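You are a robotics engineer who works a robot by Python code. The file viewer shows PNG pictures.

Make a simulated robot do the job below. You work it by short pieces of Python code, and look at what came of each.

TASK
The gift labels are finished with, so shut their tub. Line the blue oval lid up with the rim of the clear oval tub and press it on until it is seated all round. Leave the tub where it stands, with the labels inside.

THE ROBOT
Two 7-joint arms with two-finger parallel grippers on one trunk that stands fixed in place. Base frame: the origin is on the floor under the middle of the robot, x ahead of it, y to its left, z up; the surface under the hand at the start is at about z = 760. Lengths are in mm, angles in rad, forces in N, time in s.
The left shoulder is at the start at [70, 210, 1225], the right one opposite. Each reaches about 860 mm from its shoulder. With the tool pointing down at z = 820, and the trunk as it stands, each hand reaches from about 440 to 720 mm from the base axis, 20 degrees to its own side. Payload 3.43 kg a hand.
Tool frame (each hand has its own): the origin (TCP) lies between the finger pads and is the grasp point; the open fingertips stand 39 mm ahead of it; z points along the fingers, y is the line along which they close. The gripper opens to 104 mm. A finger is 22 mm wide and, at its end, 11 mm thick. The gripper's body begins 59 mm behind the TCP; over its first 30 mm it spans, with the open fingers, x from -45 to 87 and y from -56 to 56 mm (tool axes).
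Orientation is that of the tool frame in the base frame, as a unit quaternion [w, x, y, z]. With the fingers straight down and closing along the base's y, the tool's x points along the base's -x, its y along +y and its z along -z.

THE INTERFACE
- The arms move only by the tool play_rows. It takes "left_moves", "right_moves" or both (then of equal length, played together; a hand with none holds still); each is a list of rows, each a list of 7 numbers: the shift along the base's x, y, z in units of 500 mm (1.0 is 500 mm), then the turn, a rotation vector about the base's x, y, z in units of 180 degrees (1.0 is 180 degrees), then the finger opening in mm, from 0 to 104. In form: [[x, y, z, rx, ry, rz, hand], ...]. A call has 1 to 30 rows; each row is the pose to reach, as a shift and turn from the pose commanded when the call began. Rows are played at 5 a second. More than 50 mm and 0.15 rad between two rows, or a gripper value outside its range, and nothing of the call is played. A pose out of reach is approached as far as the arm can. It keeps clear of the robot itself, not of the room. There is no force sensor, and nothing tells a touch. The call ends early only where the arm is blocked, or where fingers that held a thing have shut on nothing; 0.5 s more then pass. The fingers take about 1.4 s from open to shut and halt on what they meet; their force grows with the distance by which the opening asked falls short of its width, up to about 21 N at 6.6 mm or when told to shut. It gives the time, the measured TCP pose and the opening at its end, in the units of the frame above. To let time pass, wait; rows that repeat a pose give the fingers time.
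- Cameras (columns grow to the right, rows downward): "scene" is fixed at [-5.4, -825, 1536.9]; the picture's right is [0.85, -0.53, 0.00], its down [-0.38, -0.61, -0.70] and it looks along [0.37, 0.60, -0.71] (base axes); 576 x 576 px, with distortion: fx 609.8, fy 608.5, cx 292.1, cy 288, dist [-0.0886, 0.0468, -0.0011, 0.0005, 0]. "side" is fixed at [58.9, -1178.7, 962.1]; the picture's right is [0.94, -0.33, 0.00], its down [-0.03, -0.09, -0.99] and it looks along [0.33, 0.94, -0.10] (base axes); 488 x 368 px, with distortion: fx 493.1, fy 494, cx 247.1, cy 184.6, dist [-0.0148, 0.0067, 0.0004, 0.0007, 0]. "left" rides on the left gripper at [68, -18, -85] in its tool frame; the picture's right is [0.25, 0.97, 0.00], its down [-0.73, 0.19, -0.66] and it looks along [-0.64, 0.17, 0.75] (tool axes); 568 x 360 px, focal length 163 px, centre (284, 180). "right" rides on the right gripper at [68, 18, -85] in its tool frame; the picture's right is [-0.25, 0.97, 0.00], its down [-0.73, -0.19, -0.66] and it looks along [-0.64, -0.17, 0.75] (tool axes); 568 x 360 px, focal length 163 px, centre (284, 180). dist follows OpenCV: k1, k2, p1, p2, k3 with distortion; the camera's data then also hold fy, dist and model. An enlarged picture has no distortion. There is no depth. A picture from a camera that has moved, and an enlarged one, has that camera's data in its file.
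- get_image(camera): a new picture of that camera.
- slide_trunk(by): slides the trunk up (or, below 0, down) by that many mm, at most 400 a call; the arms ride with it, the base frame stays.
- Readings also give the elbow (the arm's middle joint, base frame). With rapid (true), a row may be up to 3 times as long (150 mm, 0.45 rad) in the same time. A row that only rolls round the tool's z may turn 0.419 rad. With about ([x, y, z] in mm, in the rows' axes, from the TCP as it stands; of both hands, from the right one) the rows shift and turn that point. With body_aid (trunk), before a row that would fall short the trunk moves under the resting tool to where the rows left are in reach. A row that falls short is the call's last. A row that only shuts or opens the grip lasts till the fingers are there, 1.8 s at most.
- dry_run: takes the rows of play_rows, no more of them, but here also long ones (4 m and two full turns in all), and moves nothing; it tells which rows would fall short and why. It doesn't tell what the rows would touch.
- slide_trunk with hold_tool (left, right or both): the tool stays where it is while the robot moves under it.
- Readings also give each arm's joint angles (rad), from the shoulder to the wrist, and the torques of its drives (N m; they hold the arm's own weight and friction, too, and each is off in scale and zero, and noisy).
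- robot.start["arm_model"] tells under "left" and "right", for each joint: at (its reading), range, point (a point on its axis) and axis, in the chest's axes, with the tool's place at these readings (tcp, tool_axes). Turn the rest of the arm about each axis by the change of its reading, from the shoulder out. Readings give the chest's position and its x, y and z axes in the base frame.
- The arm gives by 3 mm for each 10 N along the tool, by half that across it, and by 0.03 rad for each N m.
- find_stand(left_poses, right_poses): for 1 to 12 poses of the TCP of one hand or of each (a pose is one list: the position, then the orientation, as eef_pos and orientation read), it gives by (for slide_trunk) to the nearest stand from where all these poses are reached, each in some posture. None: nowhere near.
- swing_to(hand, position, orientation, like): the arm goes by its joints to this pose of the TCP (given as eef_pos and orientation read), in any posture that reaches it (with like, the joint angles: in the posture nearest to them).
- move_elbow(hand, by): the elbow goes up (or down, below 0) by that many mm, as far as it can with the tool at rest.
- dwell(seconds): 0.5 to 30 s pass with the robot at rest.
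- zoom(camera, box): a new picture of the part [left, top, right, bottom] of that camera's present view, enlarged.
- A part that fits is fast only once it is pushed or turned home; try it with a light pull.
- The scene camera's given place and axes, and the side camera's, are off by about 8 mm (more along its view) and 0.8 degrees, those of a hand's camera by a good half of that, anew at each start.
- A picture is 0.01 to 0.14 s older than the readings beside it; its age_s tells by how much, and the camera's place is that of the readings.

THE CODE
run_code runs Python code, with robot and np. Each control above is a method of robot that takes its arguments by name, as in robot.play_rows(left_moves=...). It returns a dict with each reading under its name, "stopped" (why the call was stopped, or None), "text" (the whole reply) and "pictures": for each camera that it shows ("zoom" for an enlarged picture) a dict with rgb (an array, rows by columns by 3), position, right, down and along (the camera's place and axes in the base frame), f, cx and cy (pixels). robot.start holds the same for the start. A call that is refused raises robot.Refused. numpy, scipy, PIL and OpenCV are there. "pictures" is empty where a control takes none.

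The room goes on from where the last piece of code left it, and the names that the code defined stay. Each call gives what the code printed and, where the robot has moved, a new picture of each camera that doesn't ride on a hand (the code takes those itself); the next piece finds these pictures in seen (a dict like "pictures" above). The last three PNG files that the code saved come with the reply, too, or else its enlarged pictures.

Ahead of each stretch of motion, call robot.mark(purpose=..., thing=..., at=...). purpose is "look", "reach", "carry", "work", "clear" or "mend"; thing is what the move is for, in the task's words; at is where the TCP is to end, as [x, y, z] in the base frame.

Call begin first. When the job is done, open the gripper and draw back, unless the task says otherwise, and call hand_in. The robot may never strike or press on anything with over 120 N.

Request:
begin()

```text
The code runs in /workdir/runs/start0.
time_s: 0.0
left_eef_pos: [75.4, 222.2, 462.3]
left_orientation: [0.045, 0.107, 0.993, 0.004]
left_width: 104.1
left_joint angles: [-0.586, 0.145, -0.182, 1.26, 0.0, -0.569, 0.016]
left_joint torques: [-5.65, 1.11, -0.07, 3.89, 0.07, 0.09, -0.01]
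left_elbow: [-100.9, 253.9, 915.9]
right_eef_pos: [388.4, -429.1, 1015.1]
right_orientation: [-0.001, -0.001, 1.0, 0.001]
right_width: 104.0
right_joint angles: [-0.475, 2.19, 0.173, 2.059, -0.979, 0.307, 2.36]
right_joint torques: [12.07, 11.5, 5.27, -2.39, 0.12, 0.18, -0.04]
right_elbow: [192.7, -494.0, 1400.8]
trunk travel left (down, up): [-720.0, 220.0]
chest position: [0.8, -0.4, 1225.1]
chest axes: [[1.0, 0.0, -0.0012], [0.0, 1.0, 0.0012], [0.0012, -0.0012, 1.0]]
at 0 s; pictures: scene, side
```

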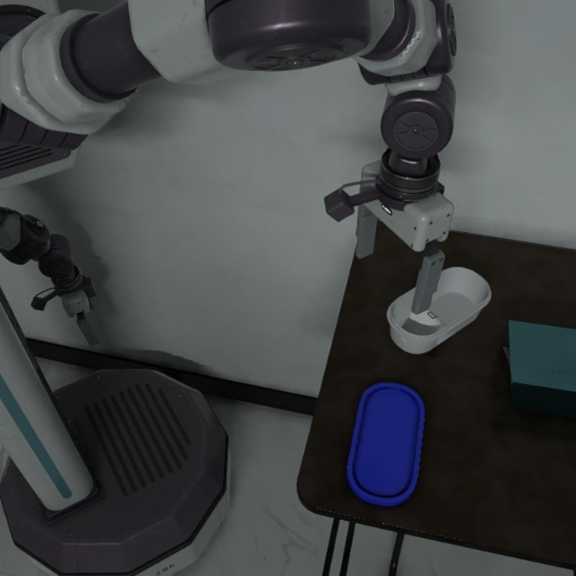

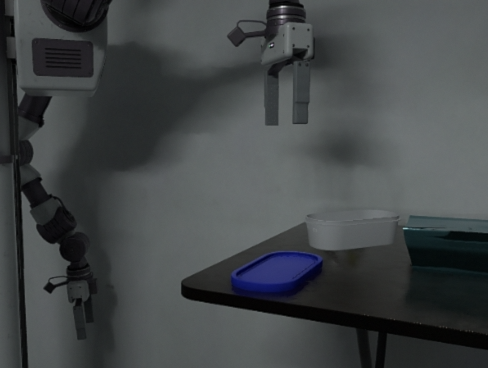

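```python
from PIL import Image
import json
print(robot.start.keys())
print(robot.start['arm_model']['right'])
def save(p,name,scale=1):
    im=Image.fromarray(p['rgb'])
    if scale!=1: im=im.resize((int(im.width*scale),int(im.height*scale)),Image.LANCZOS)
    im.save(name)
r=robot.get_image(camera='right')
R0=r['pictures']['right']
print({k:v for k,v in R0.items() if k!='rgb'})
save(R0,'r0.png',2)
z1=robot.zoom(camera='scene',box=[320,370,460,520])['pictures']['zoom']
z2=robot.zoom(camera='scene',box=[370,240,510,380])['pictures']['zoom']
print({k:v for k,v in z1.items() if k!='rgb'},z1['rgb'].shape)
save(z1,'z1.png');save(z2,'z2.png')
```

```text
dict_keys(['stopped', 'text', 'time_s', 'left_eef_pos', 'left_orientation', 'left_width', 'left_joint angles', 'left_joint torques', 'left_elbow', 'right_eef_pos', 'right_orientation', 'right_width', 'right_joint angles', 'right_joint torques', 'right_elbow', 'trunk travel left (down, up)', 'chest position', 'chest axes', 'pictures', 'arm_model'])
{'at': [-0.47543, 2.19074, 0.17226, 2.06019, -0.97983, 0.307, 2.36003], 'range': [[-1.15192, 2.96706], [-0.40143, 2.56563], [-2.56563, 2.56563], [0.03491, 2.51327], [-1.46608, 1.46608], [-2.00713, 2.00713], [-3.00197, 3.00197]], 'point': [[68.6, -137.4, 0.5], [68.6, -208.1, 0.6], [96.9, -294.7, 55.7], [191.3, -493.9, 174.6], [369.1, -409.4, 65.3], [385.4, -425.6, -6.9], [385.5, -425.7, -61.9]], 'axis': [[0.0, -1.0, 0.0012], [-0.8897, 0.0005, 0.4566], [0.2653, -0.8133, 0.5178], [0.2137, 0.5733, 0.791], [0.6762, -0.6712, 0.3038], [0.7046, 0.7096, -0.0003], [0.001, -0.0014, -1.0]], 'slides': [False, False, False, False, False, False, False], 'tcp': [385.6, -425.9, -206.4], 'tool_axes': [[-1.0, 0.0002, -0.001], [0.0002, 1.0, -0.0014], [0.001, -0.0014, -1.0]]}
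{'position': array([ 321. , -412. , 1099.7]), 'right': array([0.252 , 0.9677, 0.001 ]), 'down': array([ 0.73  , -0.1909,  0.6562]), 'along': array([ 0.6353, -0.1646, -0.7545]), 'f': 162.7, 'cx': 284.0, 'cy': 180.0, 'age_s': 0.029}
{'position': array([  -5.4, -825. , 1536.9]), 'right': array([ 0.8507, -0.5256,  0.    ]), 'down': array([-0.3756, -0.6079, -0.6996]), 'along': array([ 0.3677,  0.5952, -0.7145]), 'f': 2270.5, 'cx': -82.4, 'cy': -306.7, 'age_s': 0.093} (576, 576, 3)
at 0 s; pictures: r0.png, z1.png, z2.png
```

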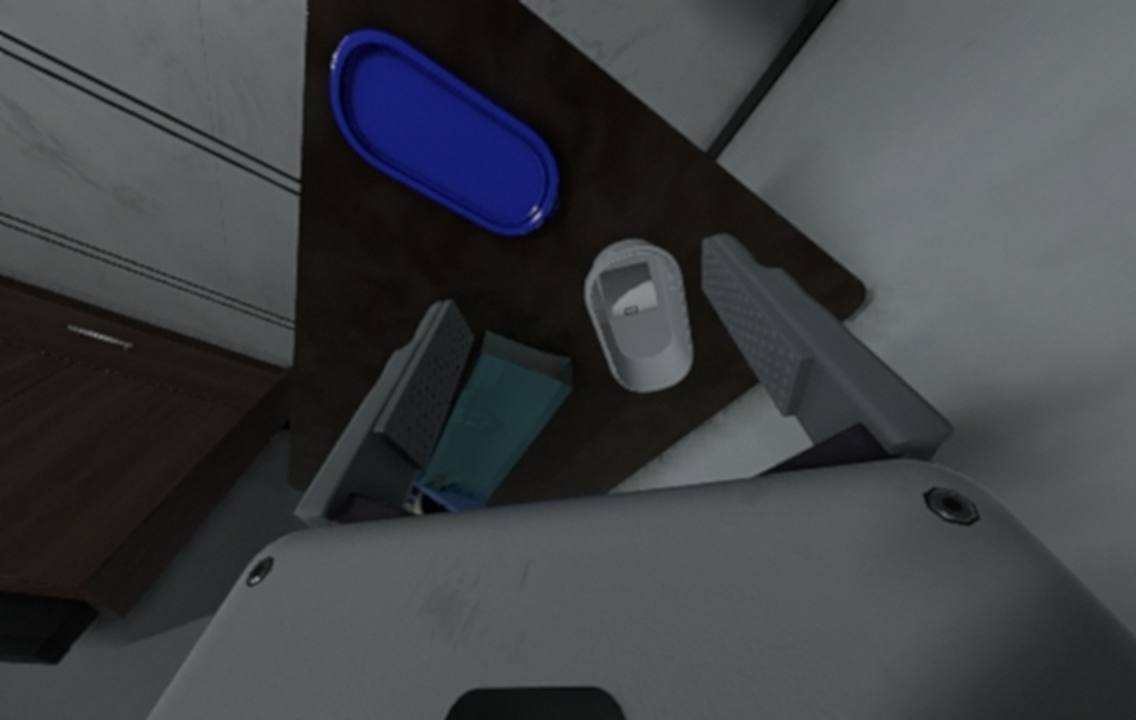

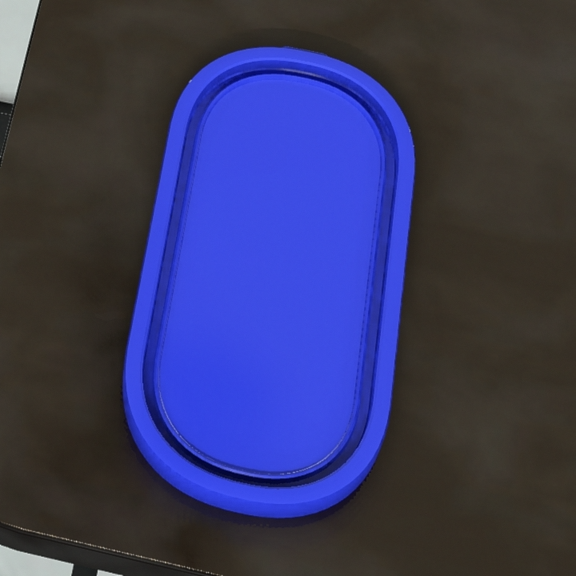

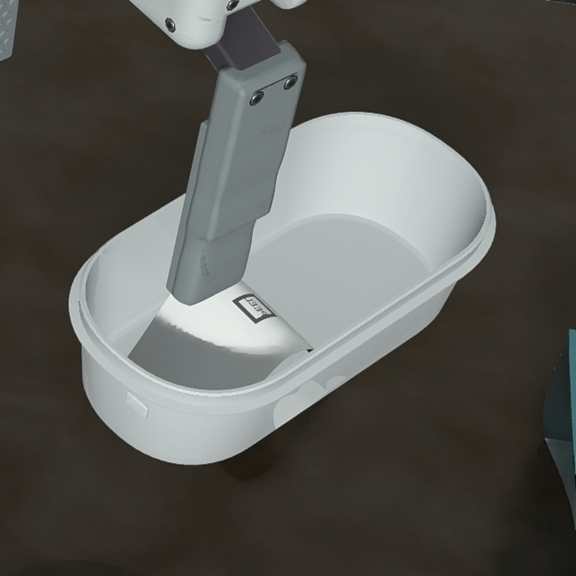

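```python
z3=robot.zoom(camera='side',box=[222,225,332,310])['pictures']['zoom']
z4=robot.zoom(camera='side',box=[297,190,407,275])['pictures']['zoom']
z5=robot.zoom(camera='right',box=[150,0,370,210])['pictures']['zoom']
for z in (z3,z4,z5):print({k:v for k,v in z.items() if k!='rgb'},z['rgb'].shape)
save(z3,'z3.png',2);save(z4,'z4.png',2);save(z5,'z5.png',2)
```

```text
{'position': array([   58.9, -1178.7,   962.1]), 'right': array([ 0.9427, -0.3337,  0.    ]), 'down': array([-0.0333, -0.0942, -0.995 ]), 'along': array([ 0.3321,  0.938 , -0.0999]), 'f': 2161.6, 'cx': 112.8, 'cy': -177.0, 'age_s': 0.095} (372, 488, 3)
{'position': array([   58.9, -1178.7,   962.1]), 'right': array([ 0.9427, -0.3337,  0.    ]), 'down': array([-0.0333, -0.0942, -0.995 ]), 'along': array([ 0.3321,  0.938 , -0.0999]), 'f': 2163.7, 'cx': -216.6, 'cy': -23.9, 'age_s': 0.095} (372, 488, 3)
{'position': array([ 321. , -412. , 1099.7]), 'right': array([0.252 , 0.9677, 0.001 ]), 'down': array([ 0.73  , -0.1909,  0.6562]), 'along': array([ 0.6353, -0.1646, -0.7545]), 'f': 278.9, 'cx': 325.1, 'cy': 308.6, 'age_s': 0.029} (360, 568, 3)
at 0 s; pictures: z3.png, z4.png, z5.png
```

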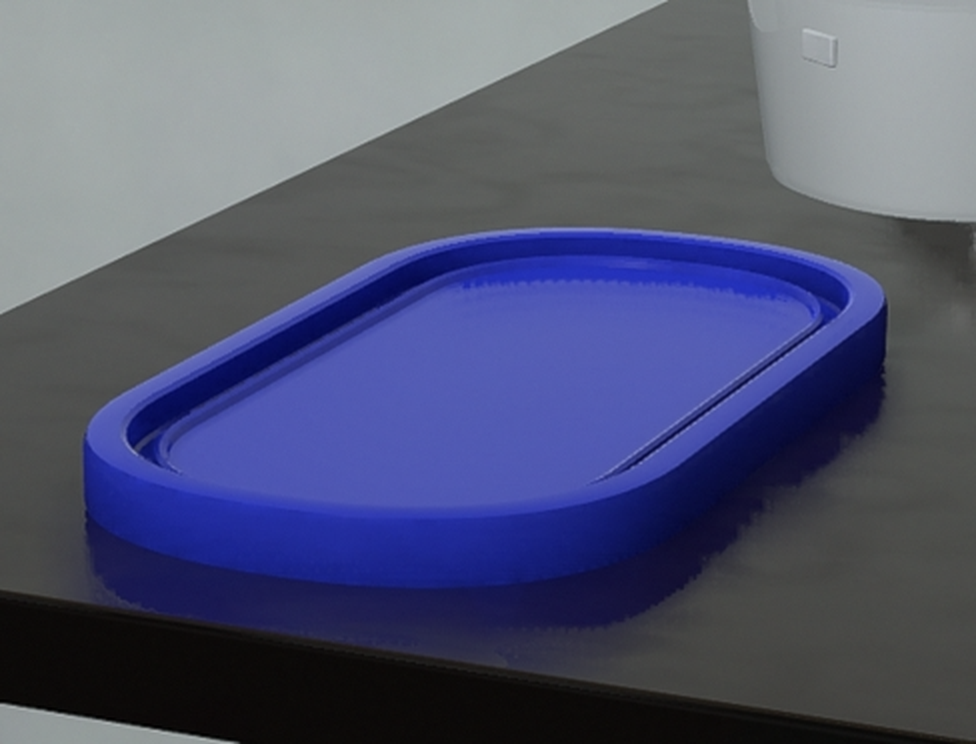

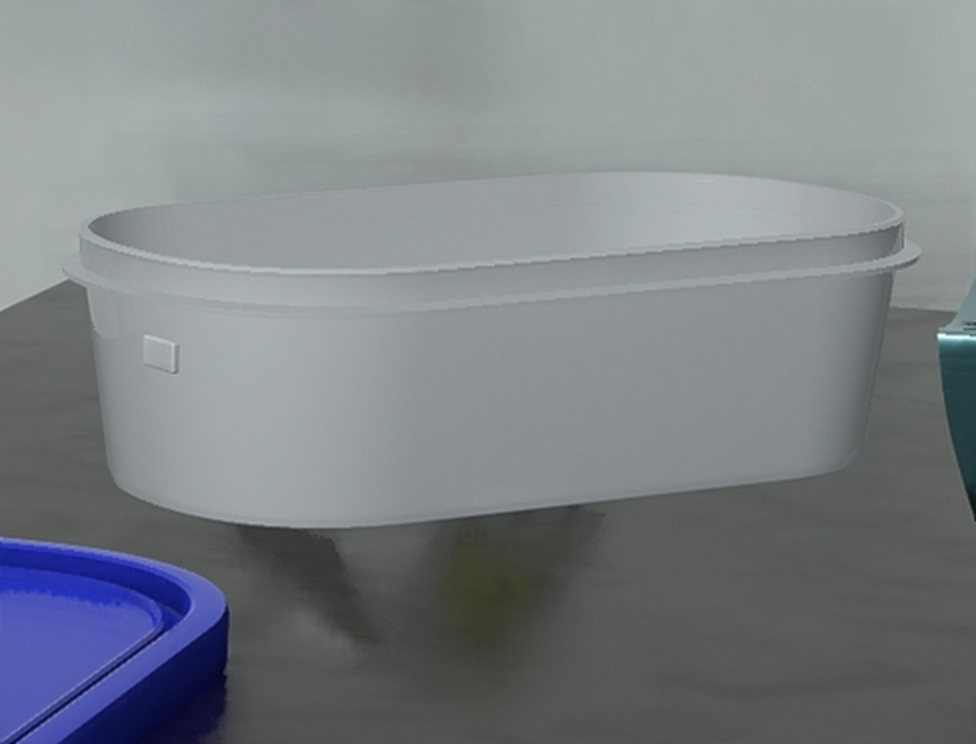

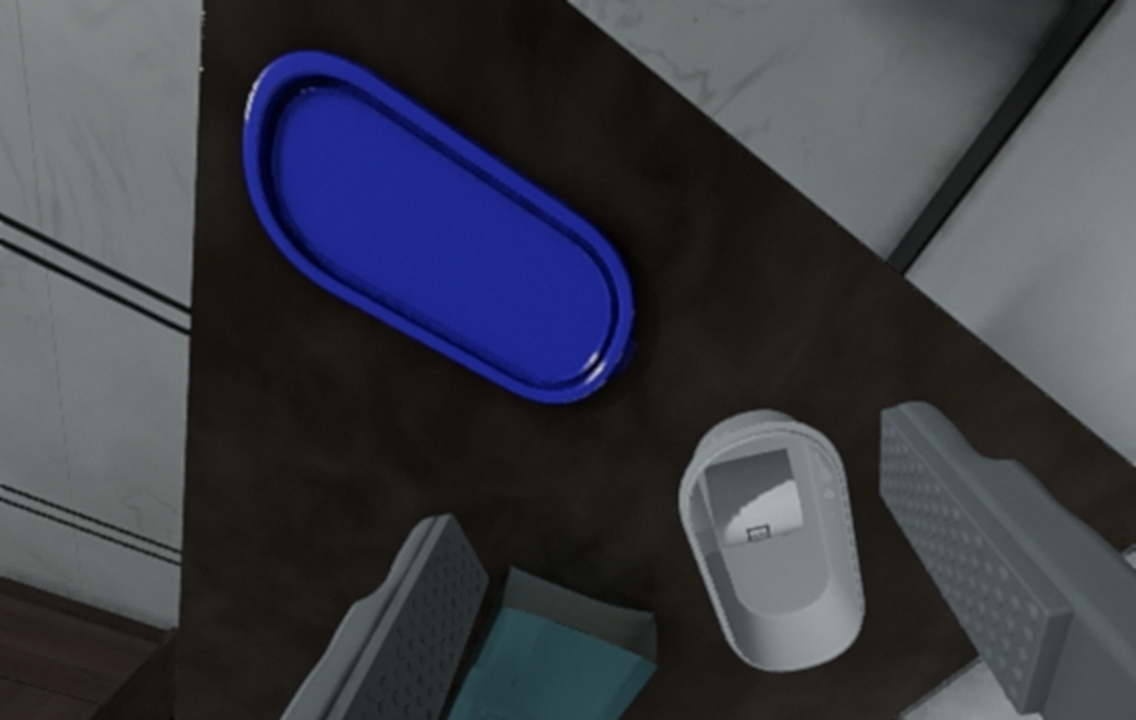

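```python
import cv2
from scipy.spatial.transform import Rotation as Rot
from scipy.optimize import least_squares
def axes(p):
    M=np.array([p['right'],p['down'],p['along']]).T
    u,s,vt=np.linalg.svd(M); return u@vt
def proj(p,P):
    P=np.atleast_2d(P); c=(P-p['position'])@axes(p)
    return np.c_[p['f']*c[:,0]/c[:,2]+p['cx'], p.get('fy',p['f'])*c[:,1]/c[:,2]+p['cy']]
def ray(p,uv):
    uv=np.atleast_2d(np.array(uv,float))
    d=np.c_[(uv[:,0]-p['cx'])/p['f'],(uv[:,1]-p['cy'])/p.get('fy',p['f']),np.ones(len(uv))]@axes(p).T
    return d/np.linalg.norm(d,axis=1)[:,None]
def onz(p,uv,z):
    d=ray(p,uv); t=(z-p['position'][2])/d[:,2]
    return p['position']+d*t[:,None]
def bluemask(p):
    a=p['rgb'].astype(float)
    return ((a[...,2]-np.maximum(a[...,0],a[...,1]))>35).astype(np.uint8)
def contour(m):
    cs,_=cv2.findContours(m,cv2.RETR_EXTERNAL,cv2.CHAIN_APPROX_NONE)
    return max(cs,key=cv2.contourArea)[:,0,:].astype(float)
for nm,p in (('scene',z1),('hand',z5)):
    c=contour(bluemask(p))
    for z in (760,772):
        P=onz(p,c,z)
        print(nm,z,cv2.minAreaRect(P[:,:2].astype(np.float32)))
# tub
for z in (800,810,815,820):
    print(z, onz(z2,[[70,305],[495,220],[355,112],[200,413]],z).round(0)[:,:2].tolist(), onz(z5,np.array([[680,497],[865,600],[780,672],[770,422]])/2,z).round(0)[:,:2].tolist())
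print(onz(z3,np.array([[85,512],[884,365],[430,587]])/2,760))
print(onz(z4,np.array([[110,478],[860,458],[310,527]])/2,760))
```

```text
scene 760 ((349.8517150878906, -510.554443359375), (205.04356384277344, 98.94086456298828), 44.7047119140625)
scene 772 ((344.36444091796875, -515.4112548828125), (201.87649536132812, 97.41263580322266), 44.704734802246094)
hand 760 ((343.09588623046875, -521.8729248046875), (199.00088500976562, 99.62649536132812), 45.02726364135742)
hand 772 ((342.31524658203125, -517.9915771484375), (191.9711151123047, 96.10708618164062), 45.0272102355957)
800 [[473.0, -344.0], [653.0, -399.0], [648.0, -320.0], [482.0, -415.0]] [[485.0, -436.0], [596.0, -329.0], [654.0, -394.0], [453.0, -378.0]]
810 [[467.0, -351.0], [644.0, -405.0], [639.0, -327.0], [475.0, -420.0]] [[480.0, -435.0], [587.0, -332.0], [643.0, -394.0], [449.0, -380.0]]
815 [[464.0, -354.0], [639.0, -408.0], [635.0, -330.0], [472.0, -423.0]] [[477.0, -435.0], [582.0, -333.0], [637.0, -395.0], [447.0, -380.0]]
820 [[460.0, -357.0], [635.0, -411.0], [630.0, -334.0], [468.0, -426.0]] [[474.0, -434.0], [577.0, -335.0], [631.0, -395.0], [444.0, -381.0]]
[[ 257.96343194 -550.58836639  760.        ]
 [ 416.88622693 -515.03291389  760.        ]
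 [ 294.77775291 -602.89362211  760.        ]]
[[ 467.4381506  -368.98872347  760.        ]
 [ 629.00726287 -405.41072756  760.        ]
 [ 485.21961529 -422.65691353  760.        ]]
at 0 s; pictures: none, as the robot has not moved
```

```python
h_tub=robot.zoom(camera='right',box=[255,112,387,202])['pictures']['zoom']
h_lid=robot.zoom(camera='right',box=[140,8,310,124])['pictures']['zoom']
s_tub=robot.zoom(camera='scene',box=[382,254,498,370])['pictures']['zoom']
save(h_tub,'a.png',2);save(h_lid,'b.png',2);save(s_tub,'c.png',2)
for z in (h_tub,h_lid,s_tub):print({k:v for k,v in z.items() if k!='rgb'},z['rgb'].shape)
```

```text
{'position': array([ 321. , -412. , 1099.7]), 'right': array([0.252 , 0.9677, 0.001 ]), 'down': array([ 0.73  , -0.1909,  0.6562]), 'along': array([ 0.6353, -0.1646, -0.7545]), 'f': 650.9, 'cx': 136.0, 'cy': 272.0, 'age_s': 0.029} (360, 568, 3)
{'position': array([ 321. , -412. , 1099.7]), 'right': array([0.252 , 0.9677, 0.001 ]), 'down': array([ 0.73  , -0.1909,  0.6562]), 'along': array([ 0.6353, -0.1646, -0.7545]), 'f': 505.0, 'cx': 467.1, 'cy': 533.8, 'age_s': 0.029} (360, 568, 3)
{'position': array([  -5.4, -825. , 1536.9]), 'right': array([ 0.8507, -0.5256,  0.    ]), 'down': array([-0.3756, -0.6079, -0.6996]), 'along': array([ 0.3677,  0.5952, -0.7145]), 'f': 2972.8, 'cx': -439.0, 'cy': 168.6, 'age_s': 0.093} (576, 576, 3)
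at 0 s; pictures: a.png, b.png, c.png
```

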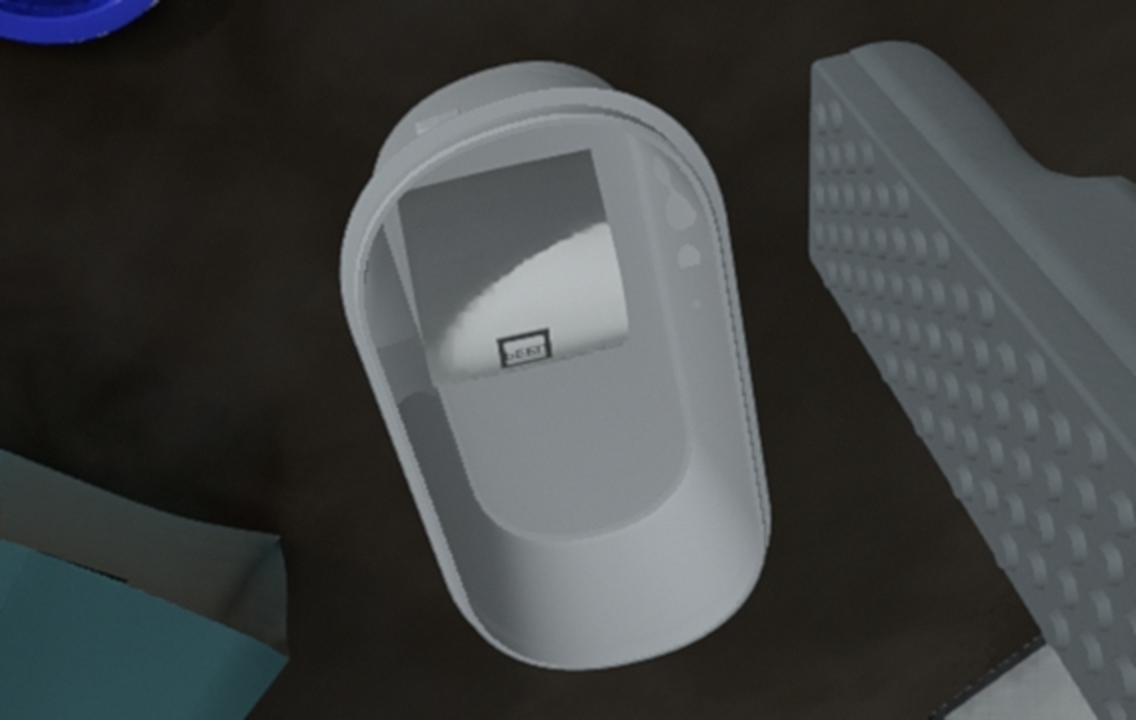

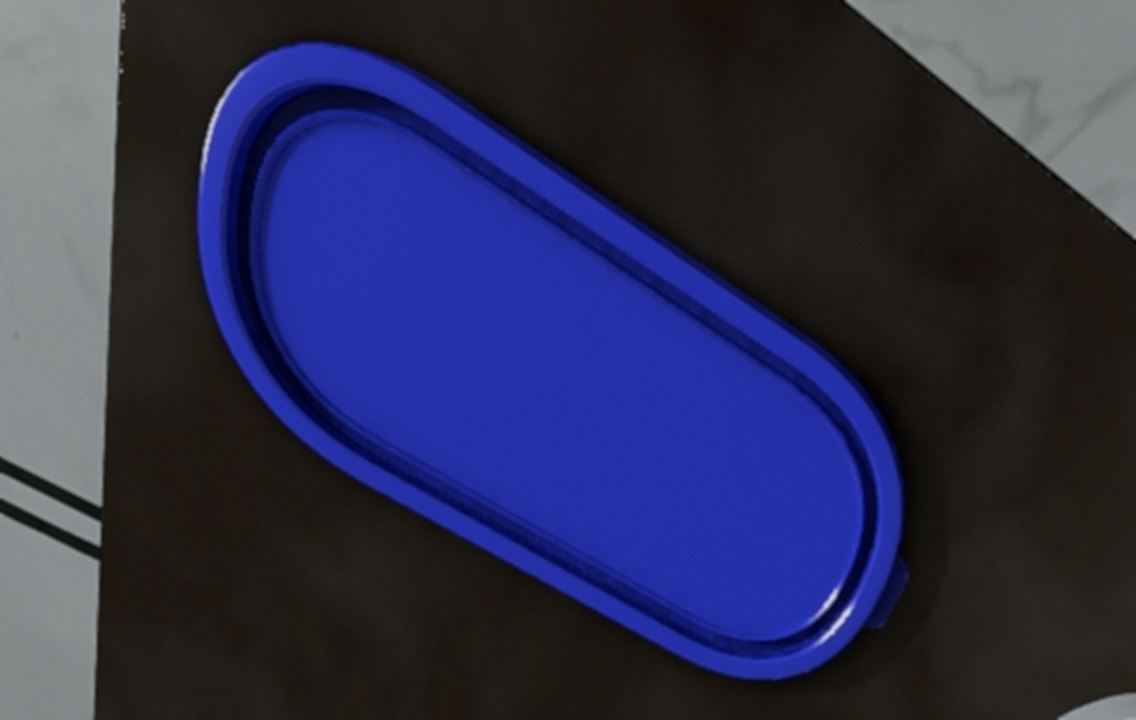

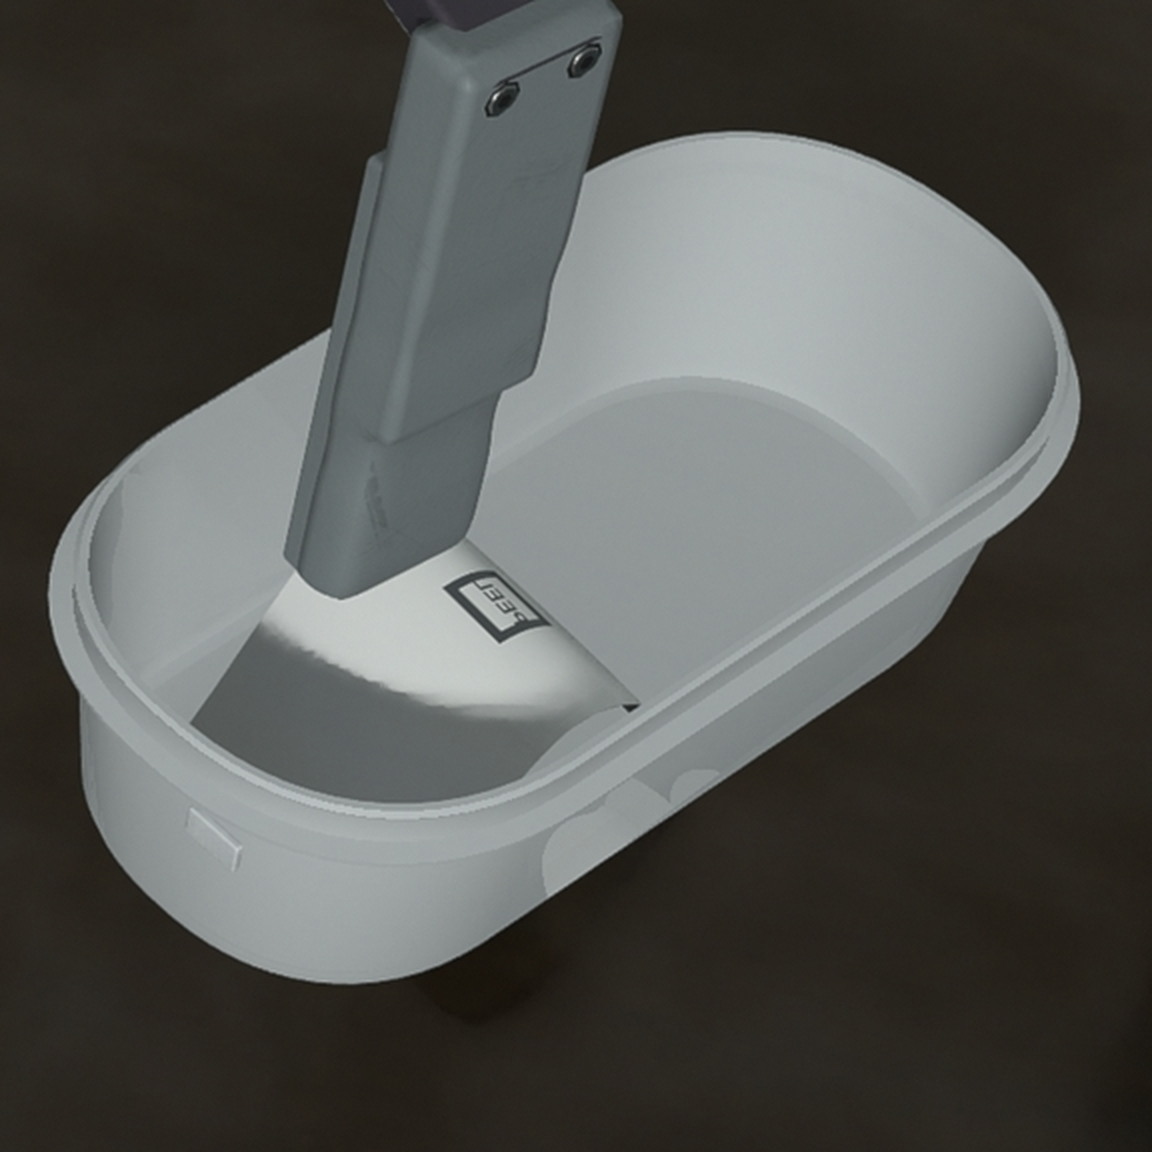

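```python
from scipy import ndimage as ndi
def rr_sdf(P,cx,cy,yaw,L,W,r):
    c,s=np.cos(yaw),np.sin(yaw)
    d=P[:,:2]-[cx,cy]
    u=d[:,0]*c+d[:,1]*s; v=-d[:,0]*s+d[:,1]*c
    qx=np.abs(u)-(L/2-r); qy=np.abs(v)-(W/2-r)
    return np.hypot(np.maximum(qx,0),np.maximum(qy,0))+np.minimum(np.maximum(qx,qy),0)-r
def rr_pts(cx,cy,yaw,L,W,r,z,n=240):
    a=L/2-r;b=W/2-r
    segs=[2*b,np.pi*r/2,2*a,np.pi*r/2,2*b,np.pi*r/2,2*a,np.pi*r/2]
    cum=np.r_[0,np.cumsum(segs)]
    out=[]
    for t in np.linspace(0,cum[-1],n,endpoint=False):
        i=min(np.searchsorted(cum,t,side='right')-1,7); s=t-cum[i]
        if i==0:p=(L/2,-b+s)
        elif i==1:p=(a+r*np.cos(s/r),b+r*np.sin(s/r))
        elif i==2:p=(a-s,W/2)
        elif i==3:p=(-a-r*np.sin(s/r),b+r*np.cos(s/r))
        elif i==4:p=(-L/2,b-s)
        elif i==5:p=(-a-r*np.cos(s/r),-b-r*np.sin(s/r))
        elif i==6:p=(-a+s,-W/2)
        else:p=(a+r*np.sin(s/r),-b-r*np.cos(s/r))
        out.append(p)
    o=np.array(out);c,s=np.cos(yaw),np.sin(yaw)
    return np.c_[cx+o[:,0]*c-o[:,1]*s,cy+o[:,0]*s+o[:,1]*c,np.full(n,z)]
c=contour(bluemask(h_lid)); P=onz(h_lid,c,771)
f=least_squares(lambda x:rr_sdf(P,*x),[342,-518,0.785,192,96,44],loss='soft_l1',f_scale=0.3)
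print(f.x,np.degrees(f.x[2]),np.std(f.fun))
def ortho(p,cx,cy,yaw,z,L=240,W=140,s=4):
    u,v=np.meshgrid((np.arange(L*s)-L*s/2)/s,-(np.arange(W*s)-W*s/2)/s)
    c,sn=np.cos(yaw),np.sin(yaw)
    P=np.c_[(cx+u*c-v*sn).ravel(),(cy+u*sn+v*c).ravel(),np.full(u.size,z)]
    q=proj(p,P).astype(np.float32)
    return cv2.remap(p['rgb'],q[:,0].reshape(u.shape),q[:,1].reshape(u.shape),cv2.INTER_CUBIC)
Image.fromarray(np.vstack([ortho(h_lid,*f.x[:3],771),ortho(z1,*f.x[:3],771)])).save('a.png')
Image.fromarray(np.vstack([ortho(h_tub,545,-380,0,815),ortho(s_tub,545,-380,0,815)])).save('b.png')
```

```text
[ 341.65680221 -518.76351431    0.78667705  189.81807902   95.25597562
   44.67943532] 45.073274926475605 0.7406491463627887
at 0 s; pictures: a.png, b.png
```

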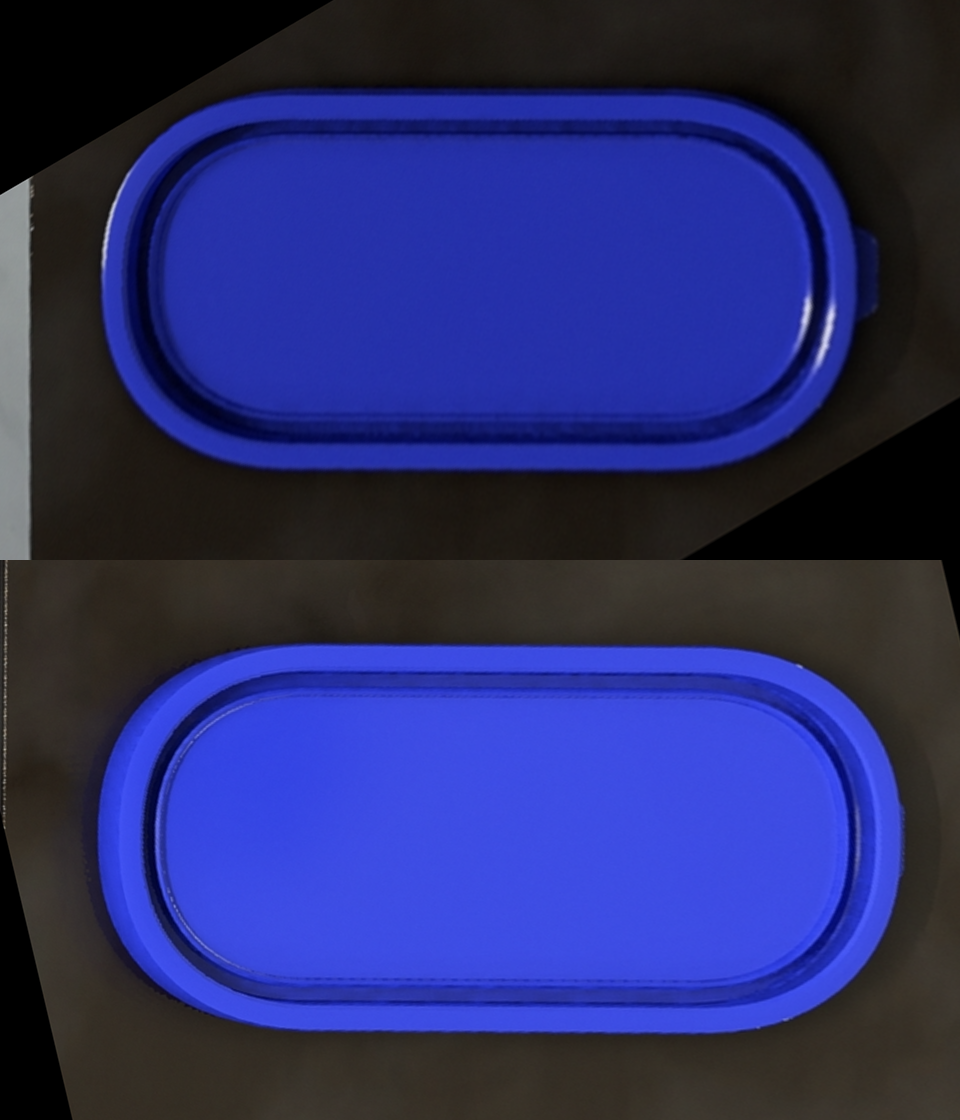

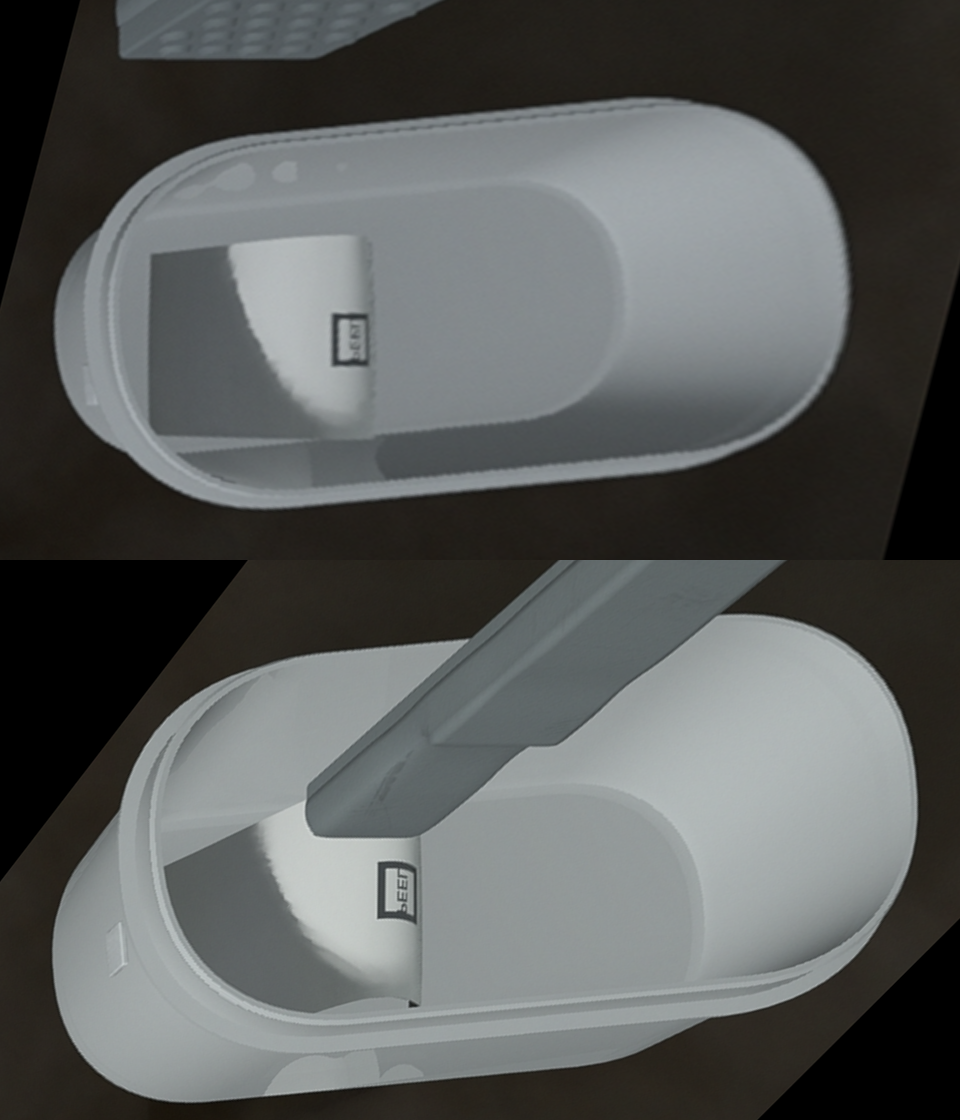

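```python
def state(r):
    q=r['right_orientation']
    return dict(p=np.array(r['right_eef_pos'],float),R=Rot.from_quat([q[1],q[2],q[3],q[0]]).as_matrix(),w=r['right_width'],q=np.array(r['right_joint angles']),tau=np.array(r['right_joint torques']))
r=robot.get_image(camera='right'); print(r.keys()); print(r['text'])
S0=state(robot.start)
g0_scene=robot.zoom(camera='scene',box=[335,185,470,320])['pictures']['zoom']
g0_side=robot.zoom(camera='side',box=[215,10,365,130])['pictures']['zoom']
g0_hand=robot.zoom(camera='right',box=[120,90,500,320])['pictures']['zoom']
save(g0_scene,'a.png',2);save(g0_side,'b.png',2);save(g0_hand,'c.png',2)
```

```text
dict_keys(['stopped', 'text', 'taken', 'pictures'])
taken
at 0 s; pictures: a.png, b.png, c.png
```

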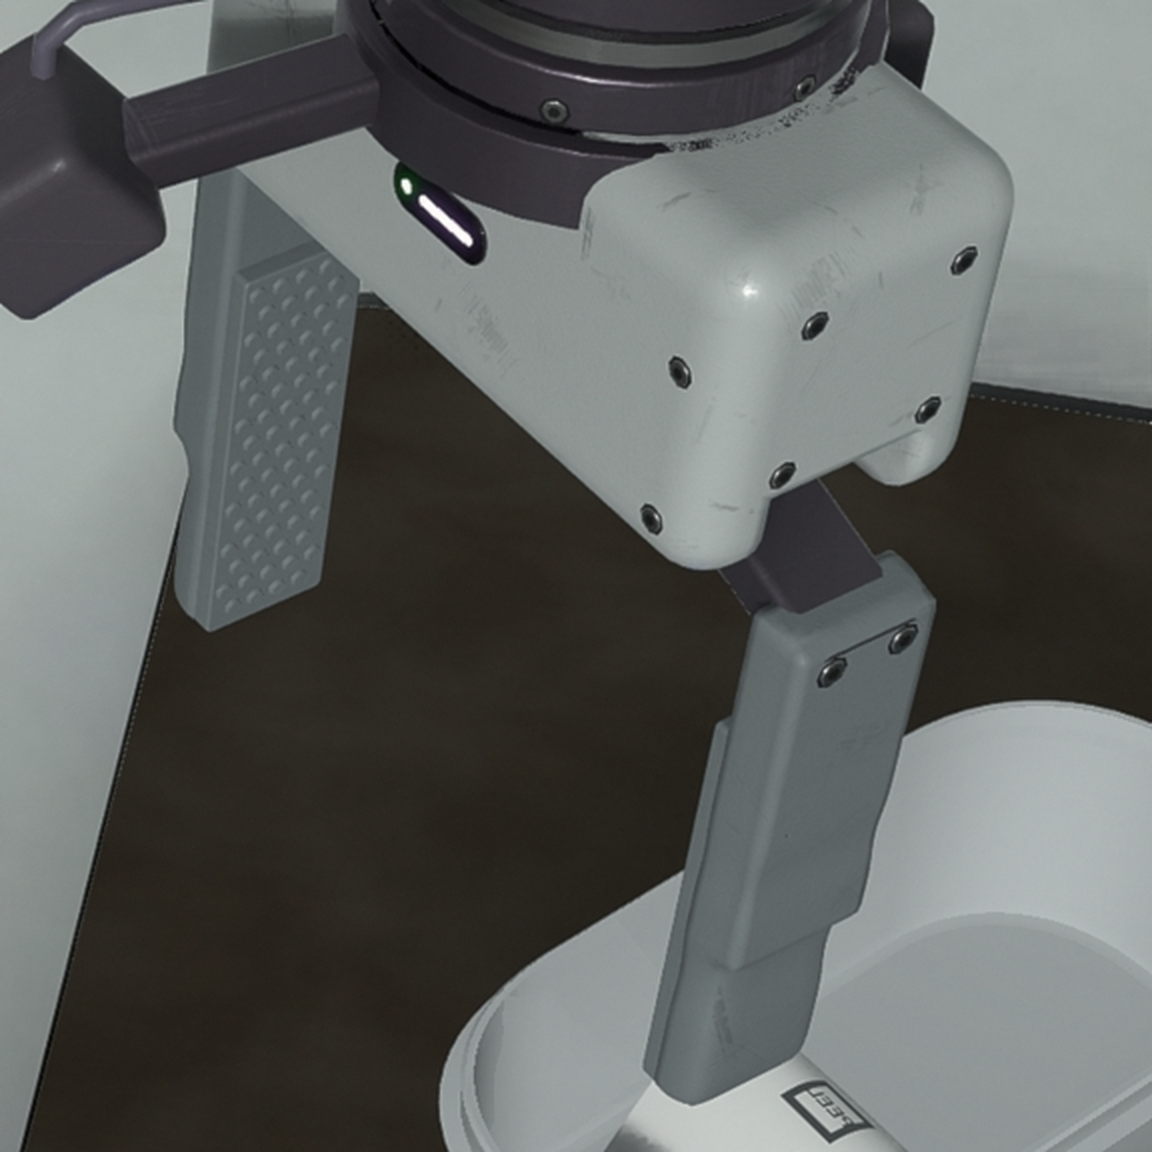

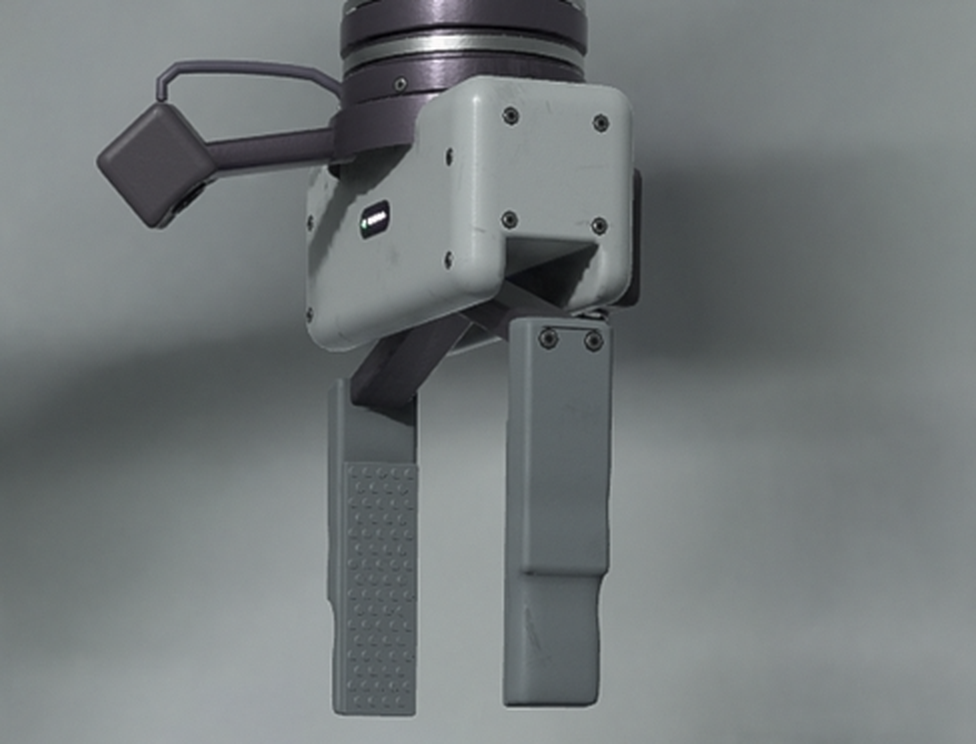

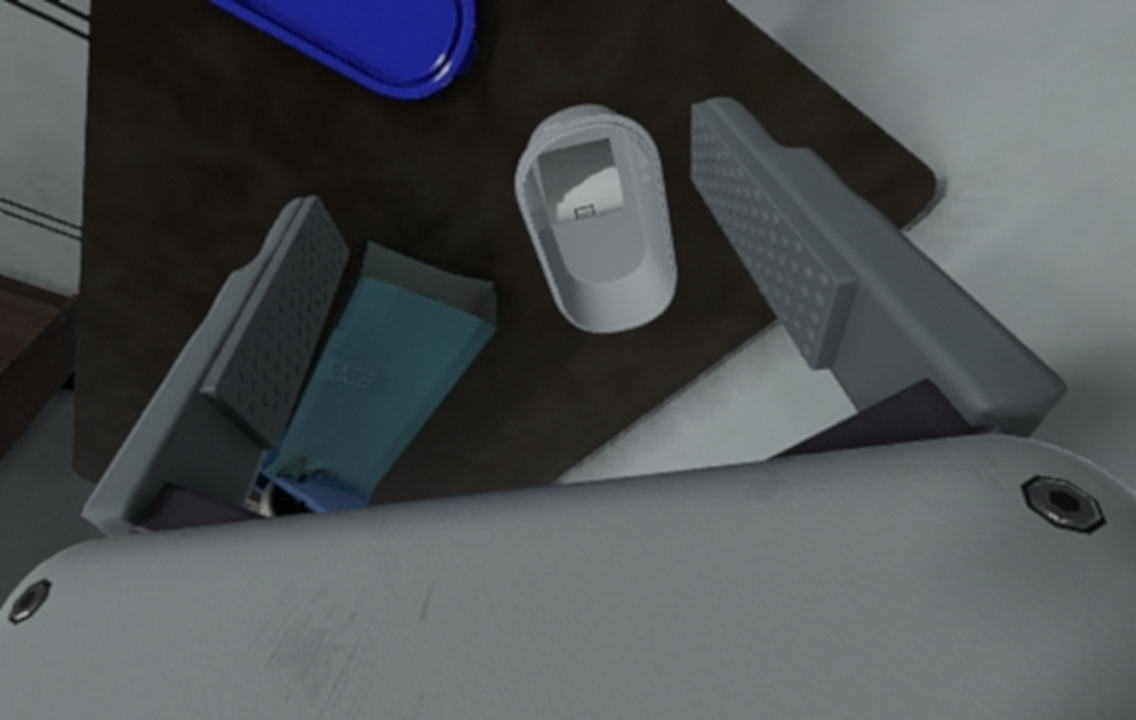

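```python
def tool2base(S,P): return np.atleast_2d(P)@S['R'].T+S['p']
tips=np.array([[11,52,39],[-11,52,39],[11,-52,39],[-11,-52,39]])
for p in (g0_scene,g0_side,g0_hand): print((proj(p,tool2base(S0,tips))*2).round(0).tolist())
Rdown=np.array([[-1,0,0],[0,1,0],[0,0,-1.]])
def Ryaw(deg): return Rot.from_euler('z',deg,degrees=True).as_matrix()@Rdown
cmd=dict(p=S0['p'].copy(),R=S0['R'].copy())
def ease(n):
    t=np.arange(1,n+1)/n
    return t*t*(3-2*t)
def rows_from(poses):
    rows=[]
    for p,R,w in poses:
        rv=Rot.from_matrix(R@cmd['R'].T).as_rotvec()/np.pi
        rows.append([*((np.array(p)-cmd['p'])/500),*rv,w])
    return [[float(v) for v in r] for r in rows]
def seg(p0,R0_,p1,R1,n,w0,w1=None):
    w1=w0 if w1 is None else w1
    rv=Rot.from_matrix(R1@R0_.T).as_rotvec()
    return [(np.array(p0)+(np.array(p1)-np.array(p0))*s,Rot.from_rotvec(rv*s).as_matrix()@R0_,w0+(w1-w0)*s) for s in ease(n)]
def play(poses,**k):
    r=robot.play_rows(right_moves=rows_from(poses),**k)
    cmd['p']=np.array(poses[-1][0],float);cmd['R']=poses[-1][1].copy()
    print(r['stopped'],r['time_s'],r['right_eef_pos'],r['right_orientation'],r['right_width'],r['right_joint angles'],r['right_joint torques'],r['chest position'])
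    return r
print(robot.dry_run(right_moves=rows_from([([343,-518,870],Ryaw(45),104),([343,-518,801],Ryaw(45),104),([343,-518,880],Ryaw(45),104),([548,-385,880],Ryaw(5),104),([548,-385,845],Ryaw(5),104),([635,-378,855],Ryaw(5),0),([460,-392,855],Ryaw(5),0)]))['text'])
```

```text
[[211.0, 727.0], [323.0, 677.0], [637.0, 1151.0], [753.0, 1092.0]]
[[338.0, 725.0], [410.0, 726.0], [493.0, 720.0], [573.0, 720.0]]
[[679.0, 101.0], [680.0, 177.0], [308.0, 192.0], [342.0, 251.0]]
right hand would fall short: row 4, 5, 6, 7 (row 4: joint 1, 2 at its end (1 is at the shoulder); short by 16.0 mm and 0.052 rad; another posture of the arm reaches the last pose; with body_aid the robot looks for a place from which the rows are in reach)
at 0 s; pictures: scene, side
```

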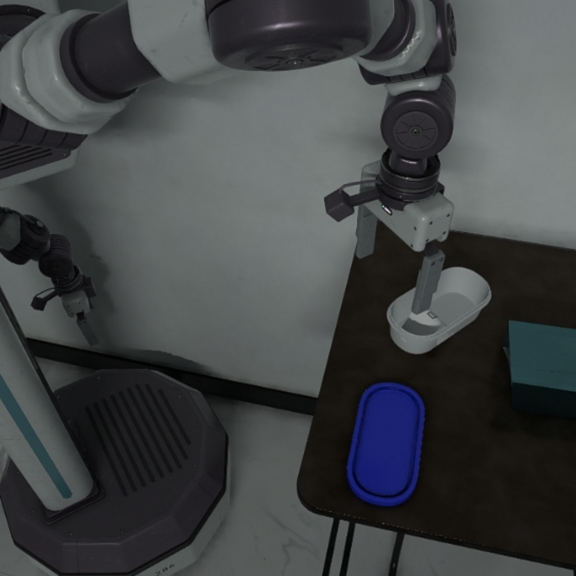

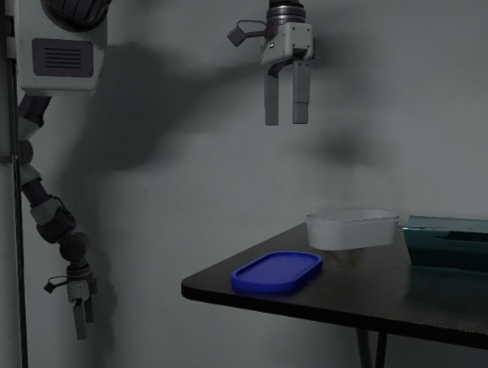

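```python
AM=robot.start['arm_model']['right']
q0=np.array(AM['at']);rng=np.array(AM['range']);pts=np.array(AM['point']);axs=np.array(AM['axis']);axs/=np.linalg.norm(axs,axis=1)[:,None]
chest=np.array(robot.start['chest position']);CA=np.array(robot.start['chest axes']).T
def fk(q,dz=0):
    R=np.eye(3);t=np.zeros(3);js=[];ax=[]
    for i in range(7):
        js.append(R@pts[i]+t);ax.append(R@axs[i])
        Ri=Rot.from_rotvec(axs[i]*(q[i]-q0[i])).as_matrix()
        t=t+R@(pts[i]-Ri@pts[i]);R=R@Ri
    c=chest+[0,0,dz]
    return CA@(R@np.array(AM['tcp'])+t)+c, CA@R@np.array(AM['tool_axes']).T, np.array(js)@CA.T+c, np.array(ax)@CA.T
print(fk(q0)[0],fk(q0)[2][3])
def ik(p,R,qi,dz=0):
    def f(q):
        a,b,_,_=fk(q,dz)
        return np.r_[a-p,300*Rot.from_matrix(b@R.T).as_rotvec(),0.05*(q-qi)]
    s=least_squares(f,np.clip(qi,rng[:,0]+1e-3,rng[:,1]-1e-3),bounds=(rng[:,0],rng[:,1]),max_nfev=60)
    return s.x,np.linalg.norm(s.fun[:6])
rs=np.random.RandomState(0)
np.set_printoptions(suppress=True,precision=3,linewidth=160)
for p,y in (([343,-518,870],45),([548,-385,880],5),([635,-378,855],5)):
    sol=[]
    for k in range(25):
        q,e=ik(np.array(p),Ryaw(y),rs.uniform(rng[:,0],rng[:,1]))
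        if e<1: sol.append((fk(q)[2][3][2],q,fk(q)[2][3]))
    print(p)
    for z,q,el in sorted(sol,key=lambda s:s[0]): print(q.round(2),el.round(0),np.min(np.minimum(q-rng[:,0],rng[:,1]-q)).round(2))
```

```text
[ 386.15232 -426.05232 1017.7262 ] [ 192.30952 -494.50952 1398.87776]
[343, -518, 870]
[ 1.43  0.19  1.73  1.74  1.47 -0.16  1.99] [ 408. -305. 1172.] 0.0
[ 0.46  1.41 -0.6   1.74 -1.47 -0.16  1.02] [ 124. -557. 1172.] 0.0
[ 0.46  1.41 -0.6   1.74 -1.47 -0.16  1.02] [ 124. -557. 1172.] 0.0
[ 0.94  1.47 -1.18  1.76 -1.35 -0.1   1.05] [ 128. -559. 1197.] 0.12
[ 1.58  0.23  1.9   1.77  1.24 -0.06  1.94] [ 409. -316. 1219.] 0.23
[ 1.61  0.24  1.93  1.78  1.2  -0.04  1.93] [ 408. -319. 1227.] 0.26
[ 1.68  0.26  2.01  1.79  1.09 -0.    1.89] [ 405. -327. 1248.] 0.37
[-0.91  1.76  0.43  1.8  -1.07  0.01  1.13] [ 148. -555. 1252.] 0.24
[1.7  0.27 2.03 1.8  1.06 0.01 1.88] [ 403. -330. 1254.] 0.41
[1.74 0.3  2.09 1.81 0.98 0.04 1.86] [ 399. -337. 1268.] 0.48
[548, -385, 880]
[ 1.44  0.81 -1.6   1.2  -1.42 -0.04  1.87] [ 334. -445. 1189.] 0.04
[ 1.44  0.81 -1.6   1.2  -1.42 -0.04  1.87] [ 334. -445. 1190.] 0.04
[ 1.47  0.81 -1.66  1.21 -1.39 -0.01  1.89] [ 335. -445. 1195.] 0.08
[ 1.63  0.78 -2.01  1.28 -1.2   0.16  2.  ] [ 340. -440. 1230.] 0.27
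[ 1.69  0.76 -2.15  1.3  -1.12  0.21  2.05] [ 343. -436. 1243.] 0.35
[635, -378, 855]
[ 0.85  0.22  0.19  0.91 -0.01 -1.78 -0.37] [ 349. -292. 1021.] 0.22
[ 0.87  0.22  0.08  0.87  0.39 -1.78 -0.69] [ 354. -288. 1027.] 0.23
[ 0.92  0.21  0.02  0.78  0.67 -1.75 -0.93] [ 364. -283. 1039.] 0.25
[ 1.02  0.18  0.03  0.59  0.99 -1.65 -1.24] [ 383. -271. 1068.] 0.35
[ 1.14  0.4  -0.01  0.33 -1.15 -1.38  0.7 ] [ 379. -346. 1116.] 0.29
[ 1.29  0.39 -0.36  0.06 -1.15 -1.07  0.73] [ 396. -335. 1162.] 0.03
[ 1.32  0.18  0.53  0.03  1.14 -1.04 -1.48] [ 412. -286. 1166.] 0.0
[ 1.32  0.18  0.53  0.03  1.14 -1.04 -1.48] [ 412. -286. 1166.] 0.0
[ 1.31  0.39 -0.39  0.03 -1.14 -1.04  0.72] [ 398. -332. 1166.] 0.0
[ 1.47  0.33 -2.29  0.37 -1.14  0.64  1.71] [ 409. -301. 1172.] 0.27
[ 1.6   0.39 -2.57  0.72 -0.81  0.7   2.08] [ 405. -328. 1210.] 0.0
at 0 s; pictures: none, as the robot has not moved
```

```python
def quat(R):
    q=Rot.from_matrix(R).as_quat(); return [float(q[3]),float(q[0]),float(q[1]),float(q[2])]
poses=[([343,-518,870],45),([343,-518,801],45),([548,-385,880],5),([548,-385,845],5),([635,-378,845],5),([460,-392,845],5)]
print(robot.find_stand(right_poses=[list(p)+quat(Ryaw(y)) for p,y in poses])['text'])
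def ikq(p,R,qi,j,val,dz=0):
    def f(q):
        a,b,_,_=fk(q,dz)
        return np.r_[a-p,300*Rot.from_matrix(b@R.T).as_rotvec(),100*(q[j]-val)]
    s=least_squares(f,np.clip(qi,rng[:,0]+1e-3,rng[:,1]-1e-3),bounds=(rng[:,0],rng[:,1]),max_nfev=300)
    return s.x,np.linalg.norm(s.fun)
for z in (870,900):
  for v in (-1,-0.5,0,0.5,1.0,1.3,1.6,1.9,2.1):
    q,e=ikq(np.array([343,-518,z]),Ryaw(45),np.array([v,1.47,-v-0.25,1.76,-1.3,-0.1,1.05]),0,v)
    path=[fk(q0+(q-q0)*s) for s in np.linspace(0,1,11)]
    P=np.array([a[0] for a in path]); line=P[0]+(P[-1]-P[0])*np.linspace(0,1,11)[:,None]
    tilt=max(np.degrees(np.arccos(-a[1][2,2])) for a in path)
    print(z,q.round(2),round(e,2),fk(q)[2][3].round(0),'dev',np.linalg.norm(P-line,axis=1).max().round(0),'minz',P[:,2].min().round(0),'tilt',round(tilt))
for dz in (-60,-100,-150):
  print(dz)
  for p,y in poses:
    q,e=ikq(np.array(p),Ryaw(y),np.array([-0.9,2.19,0.4,1.5,-1,0.2,1.5]),0,-0.95,dz)
    print(p,q.round(2),round(e,1),fk(q,dz)[2][3].round(0))
```

```text
by: -100.0
code9:17: RuntimeWarning: invalid value encountered in arccos
  tilt=max(np.degrees(np.arccos(-a[1][2,2])) for a in path)
Traceback (most recent call last):
  File "code9", line 18, in <module>
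    print(z,q.round(2),round(e,2),fk(q)[2][3].round(0),'dev',np.linalg.norm(P-line,axis=1).max().round(0),'minz',P[:,2].min().round(0),'tilt',round(tilt))
                                                                                                                                              ~~~~~^^^^^^
ValueError: cannot convert float NaN to integer
at 0 s; pictures: scene, side
```

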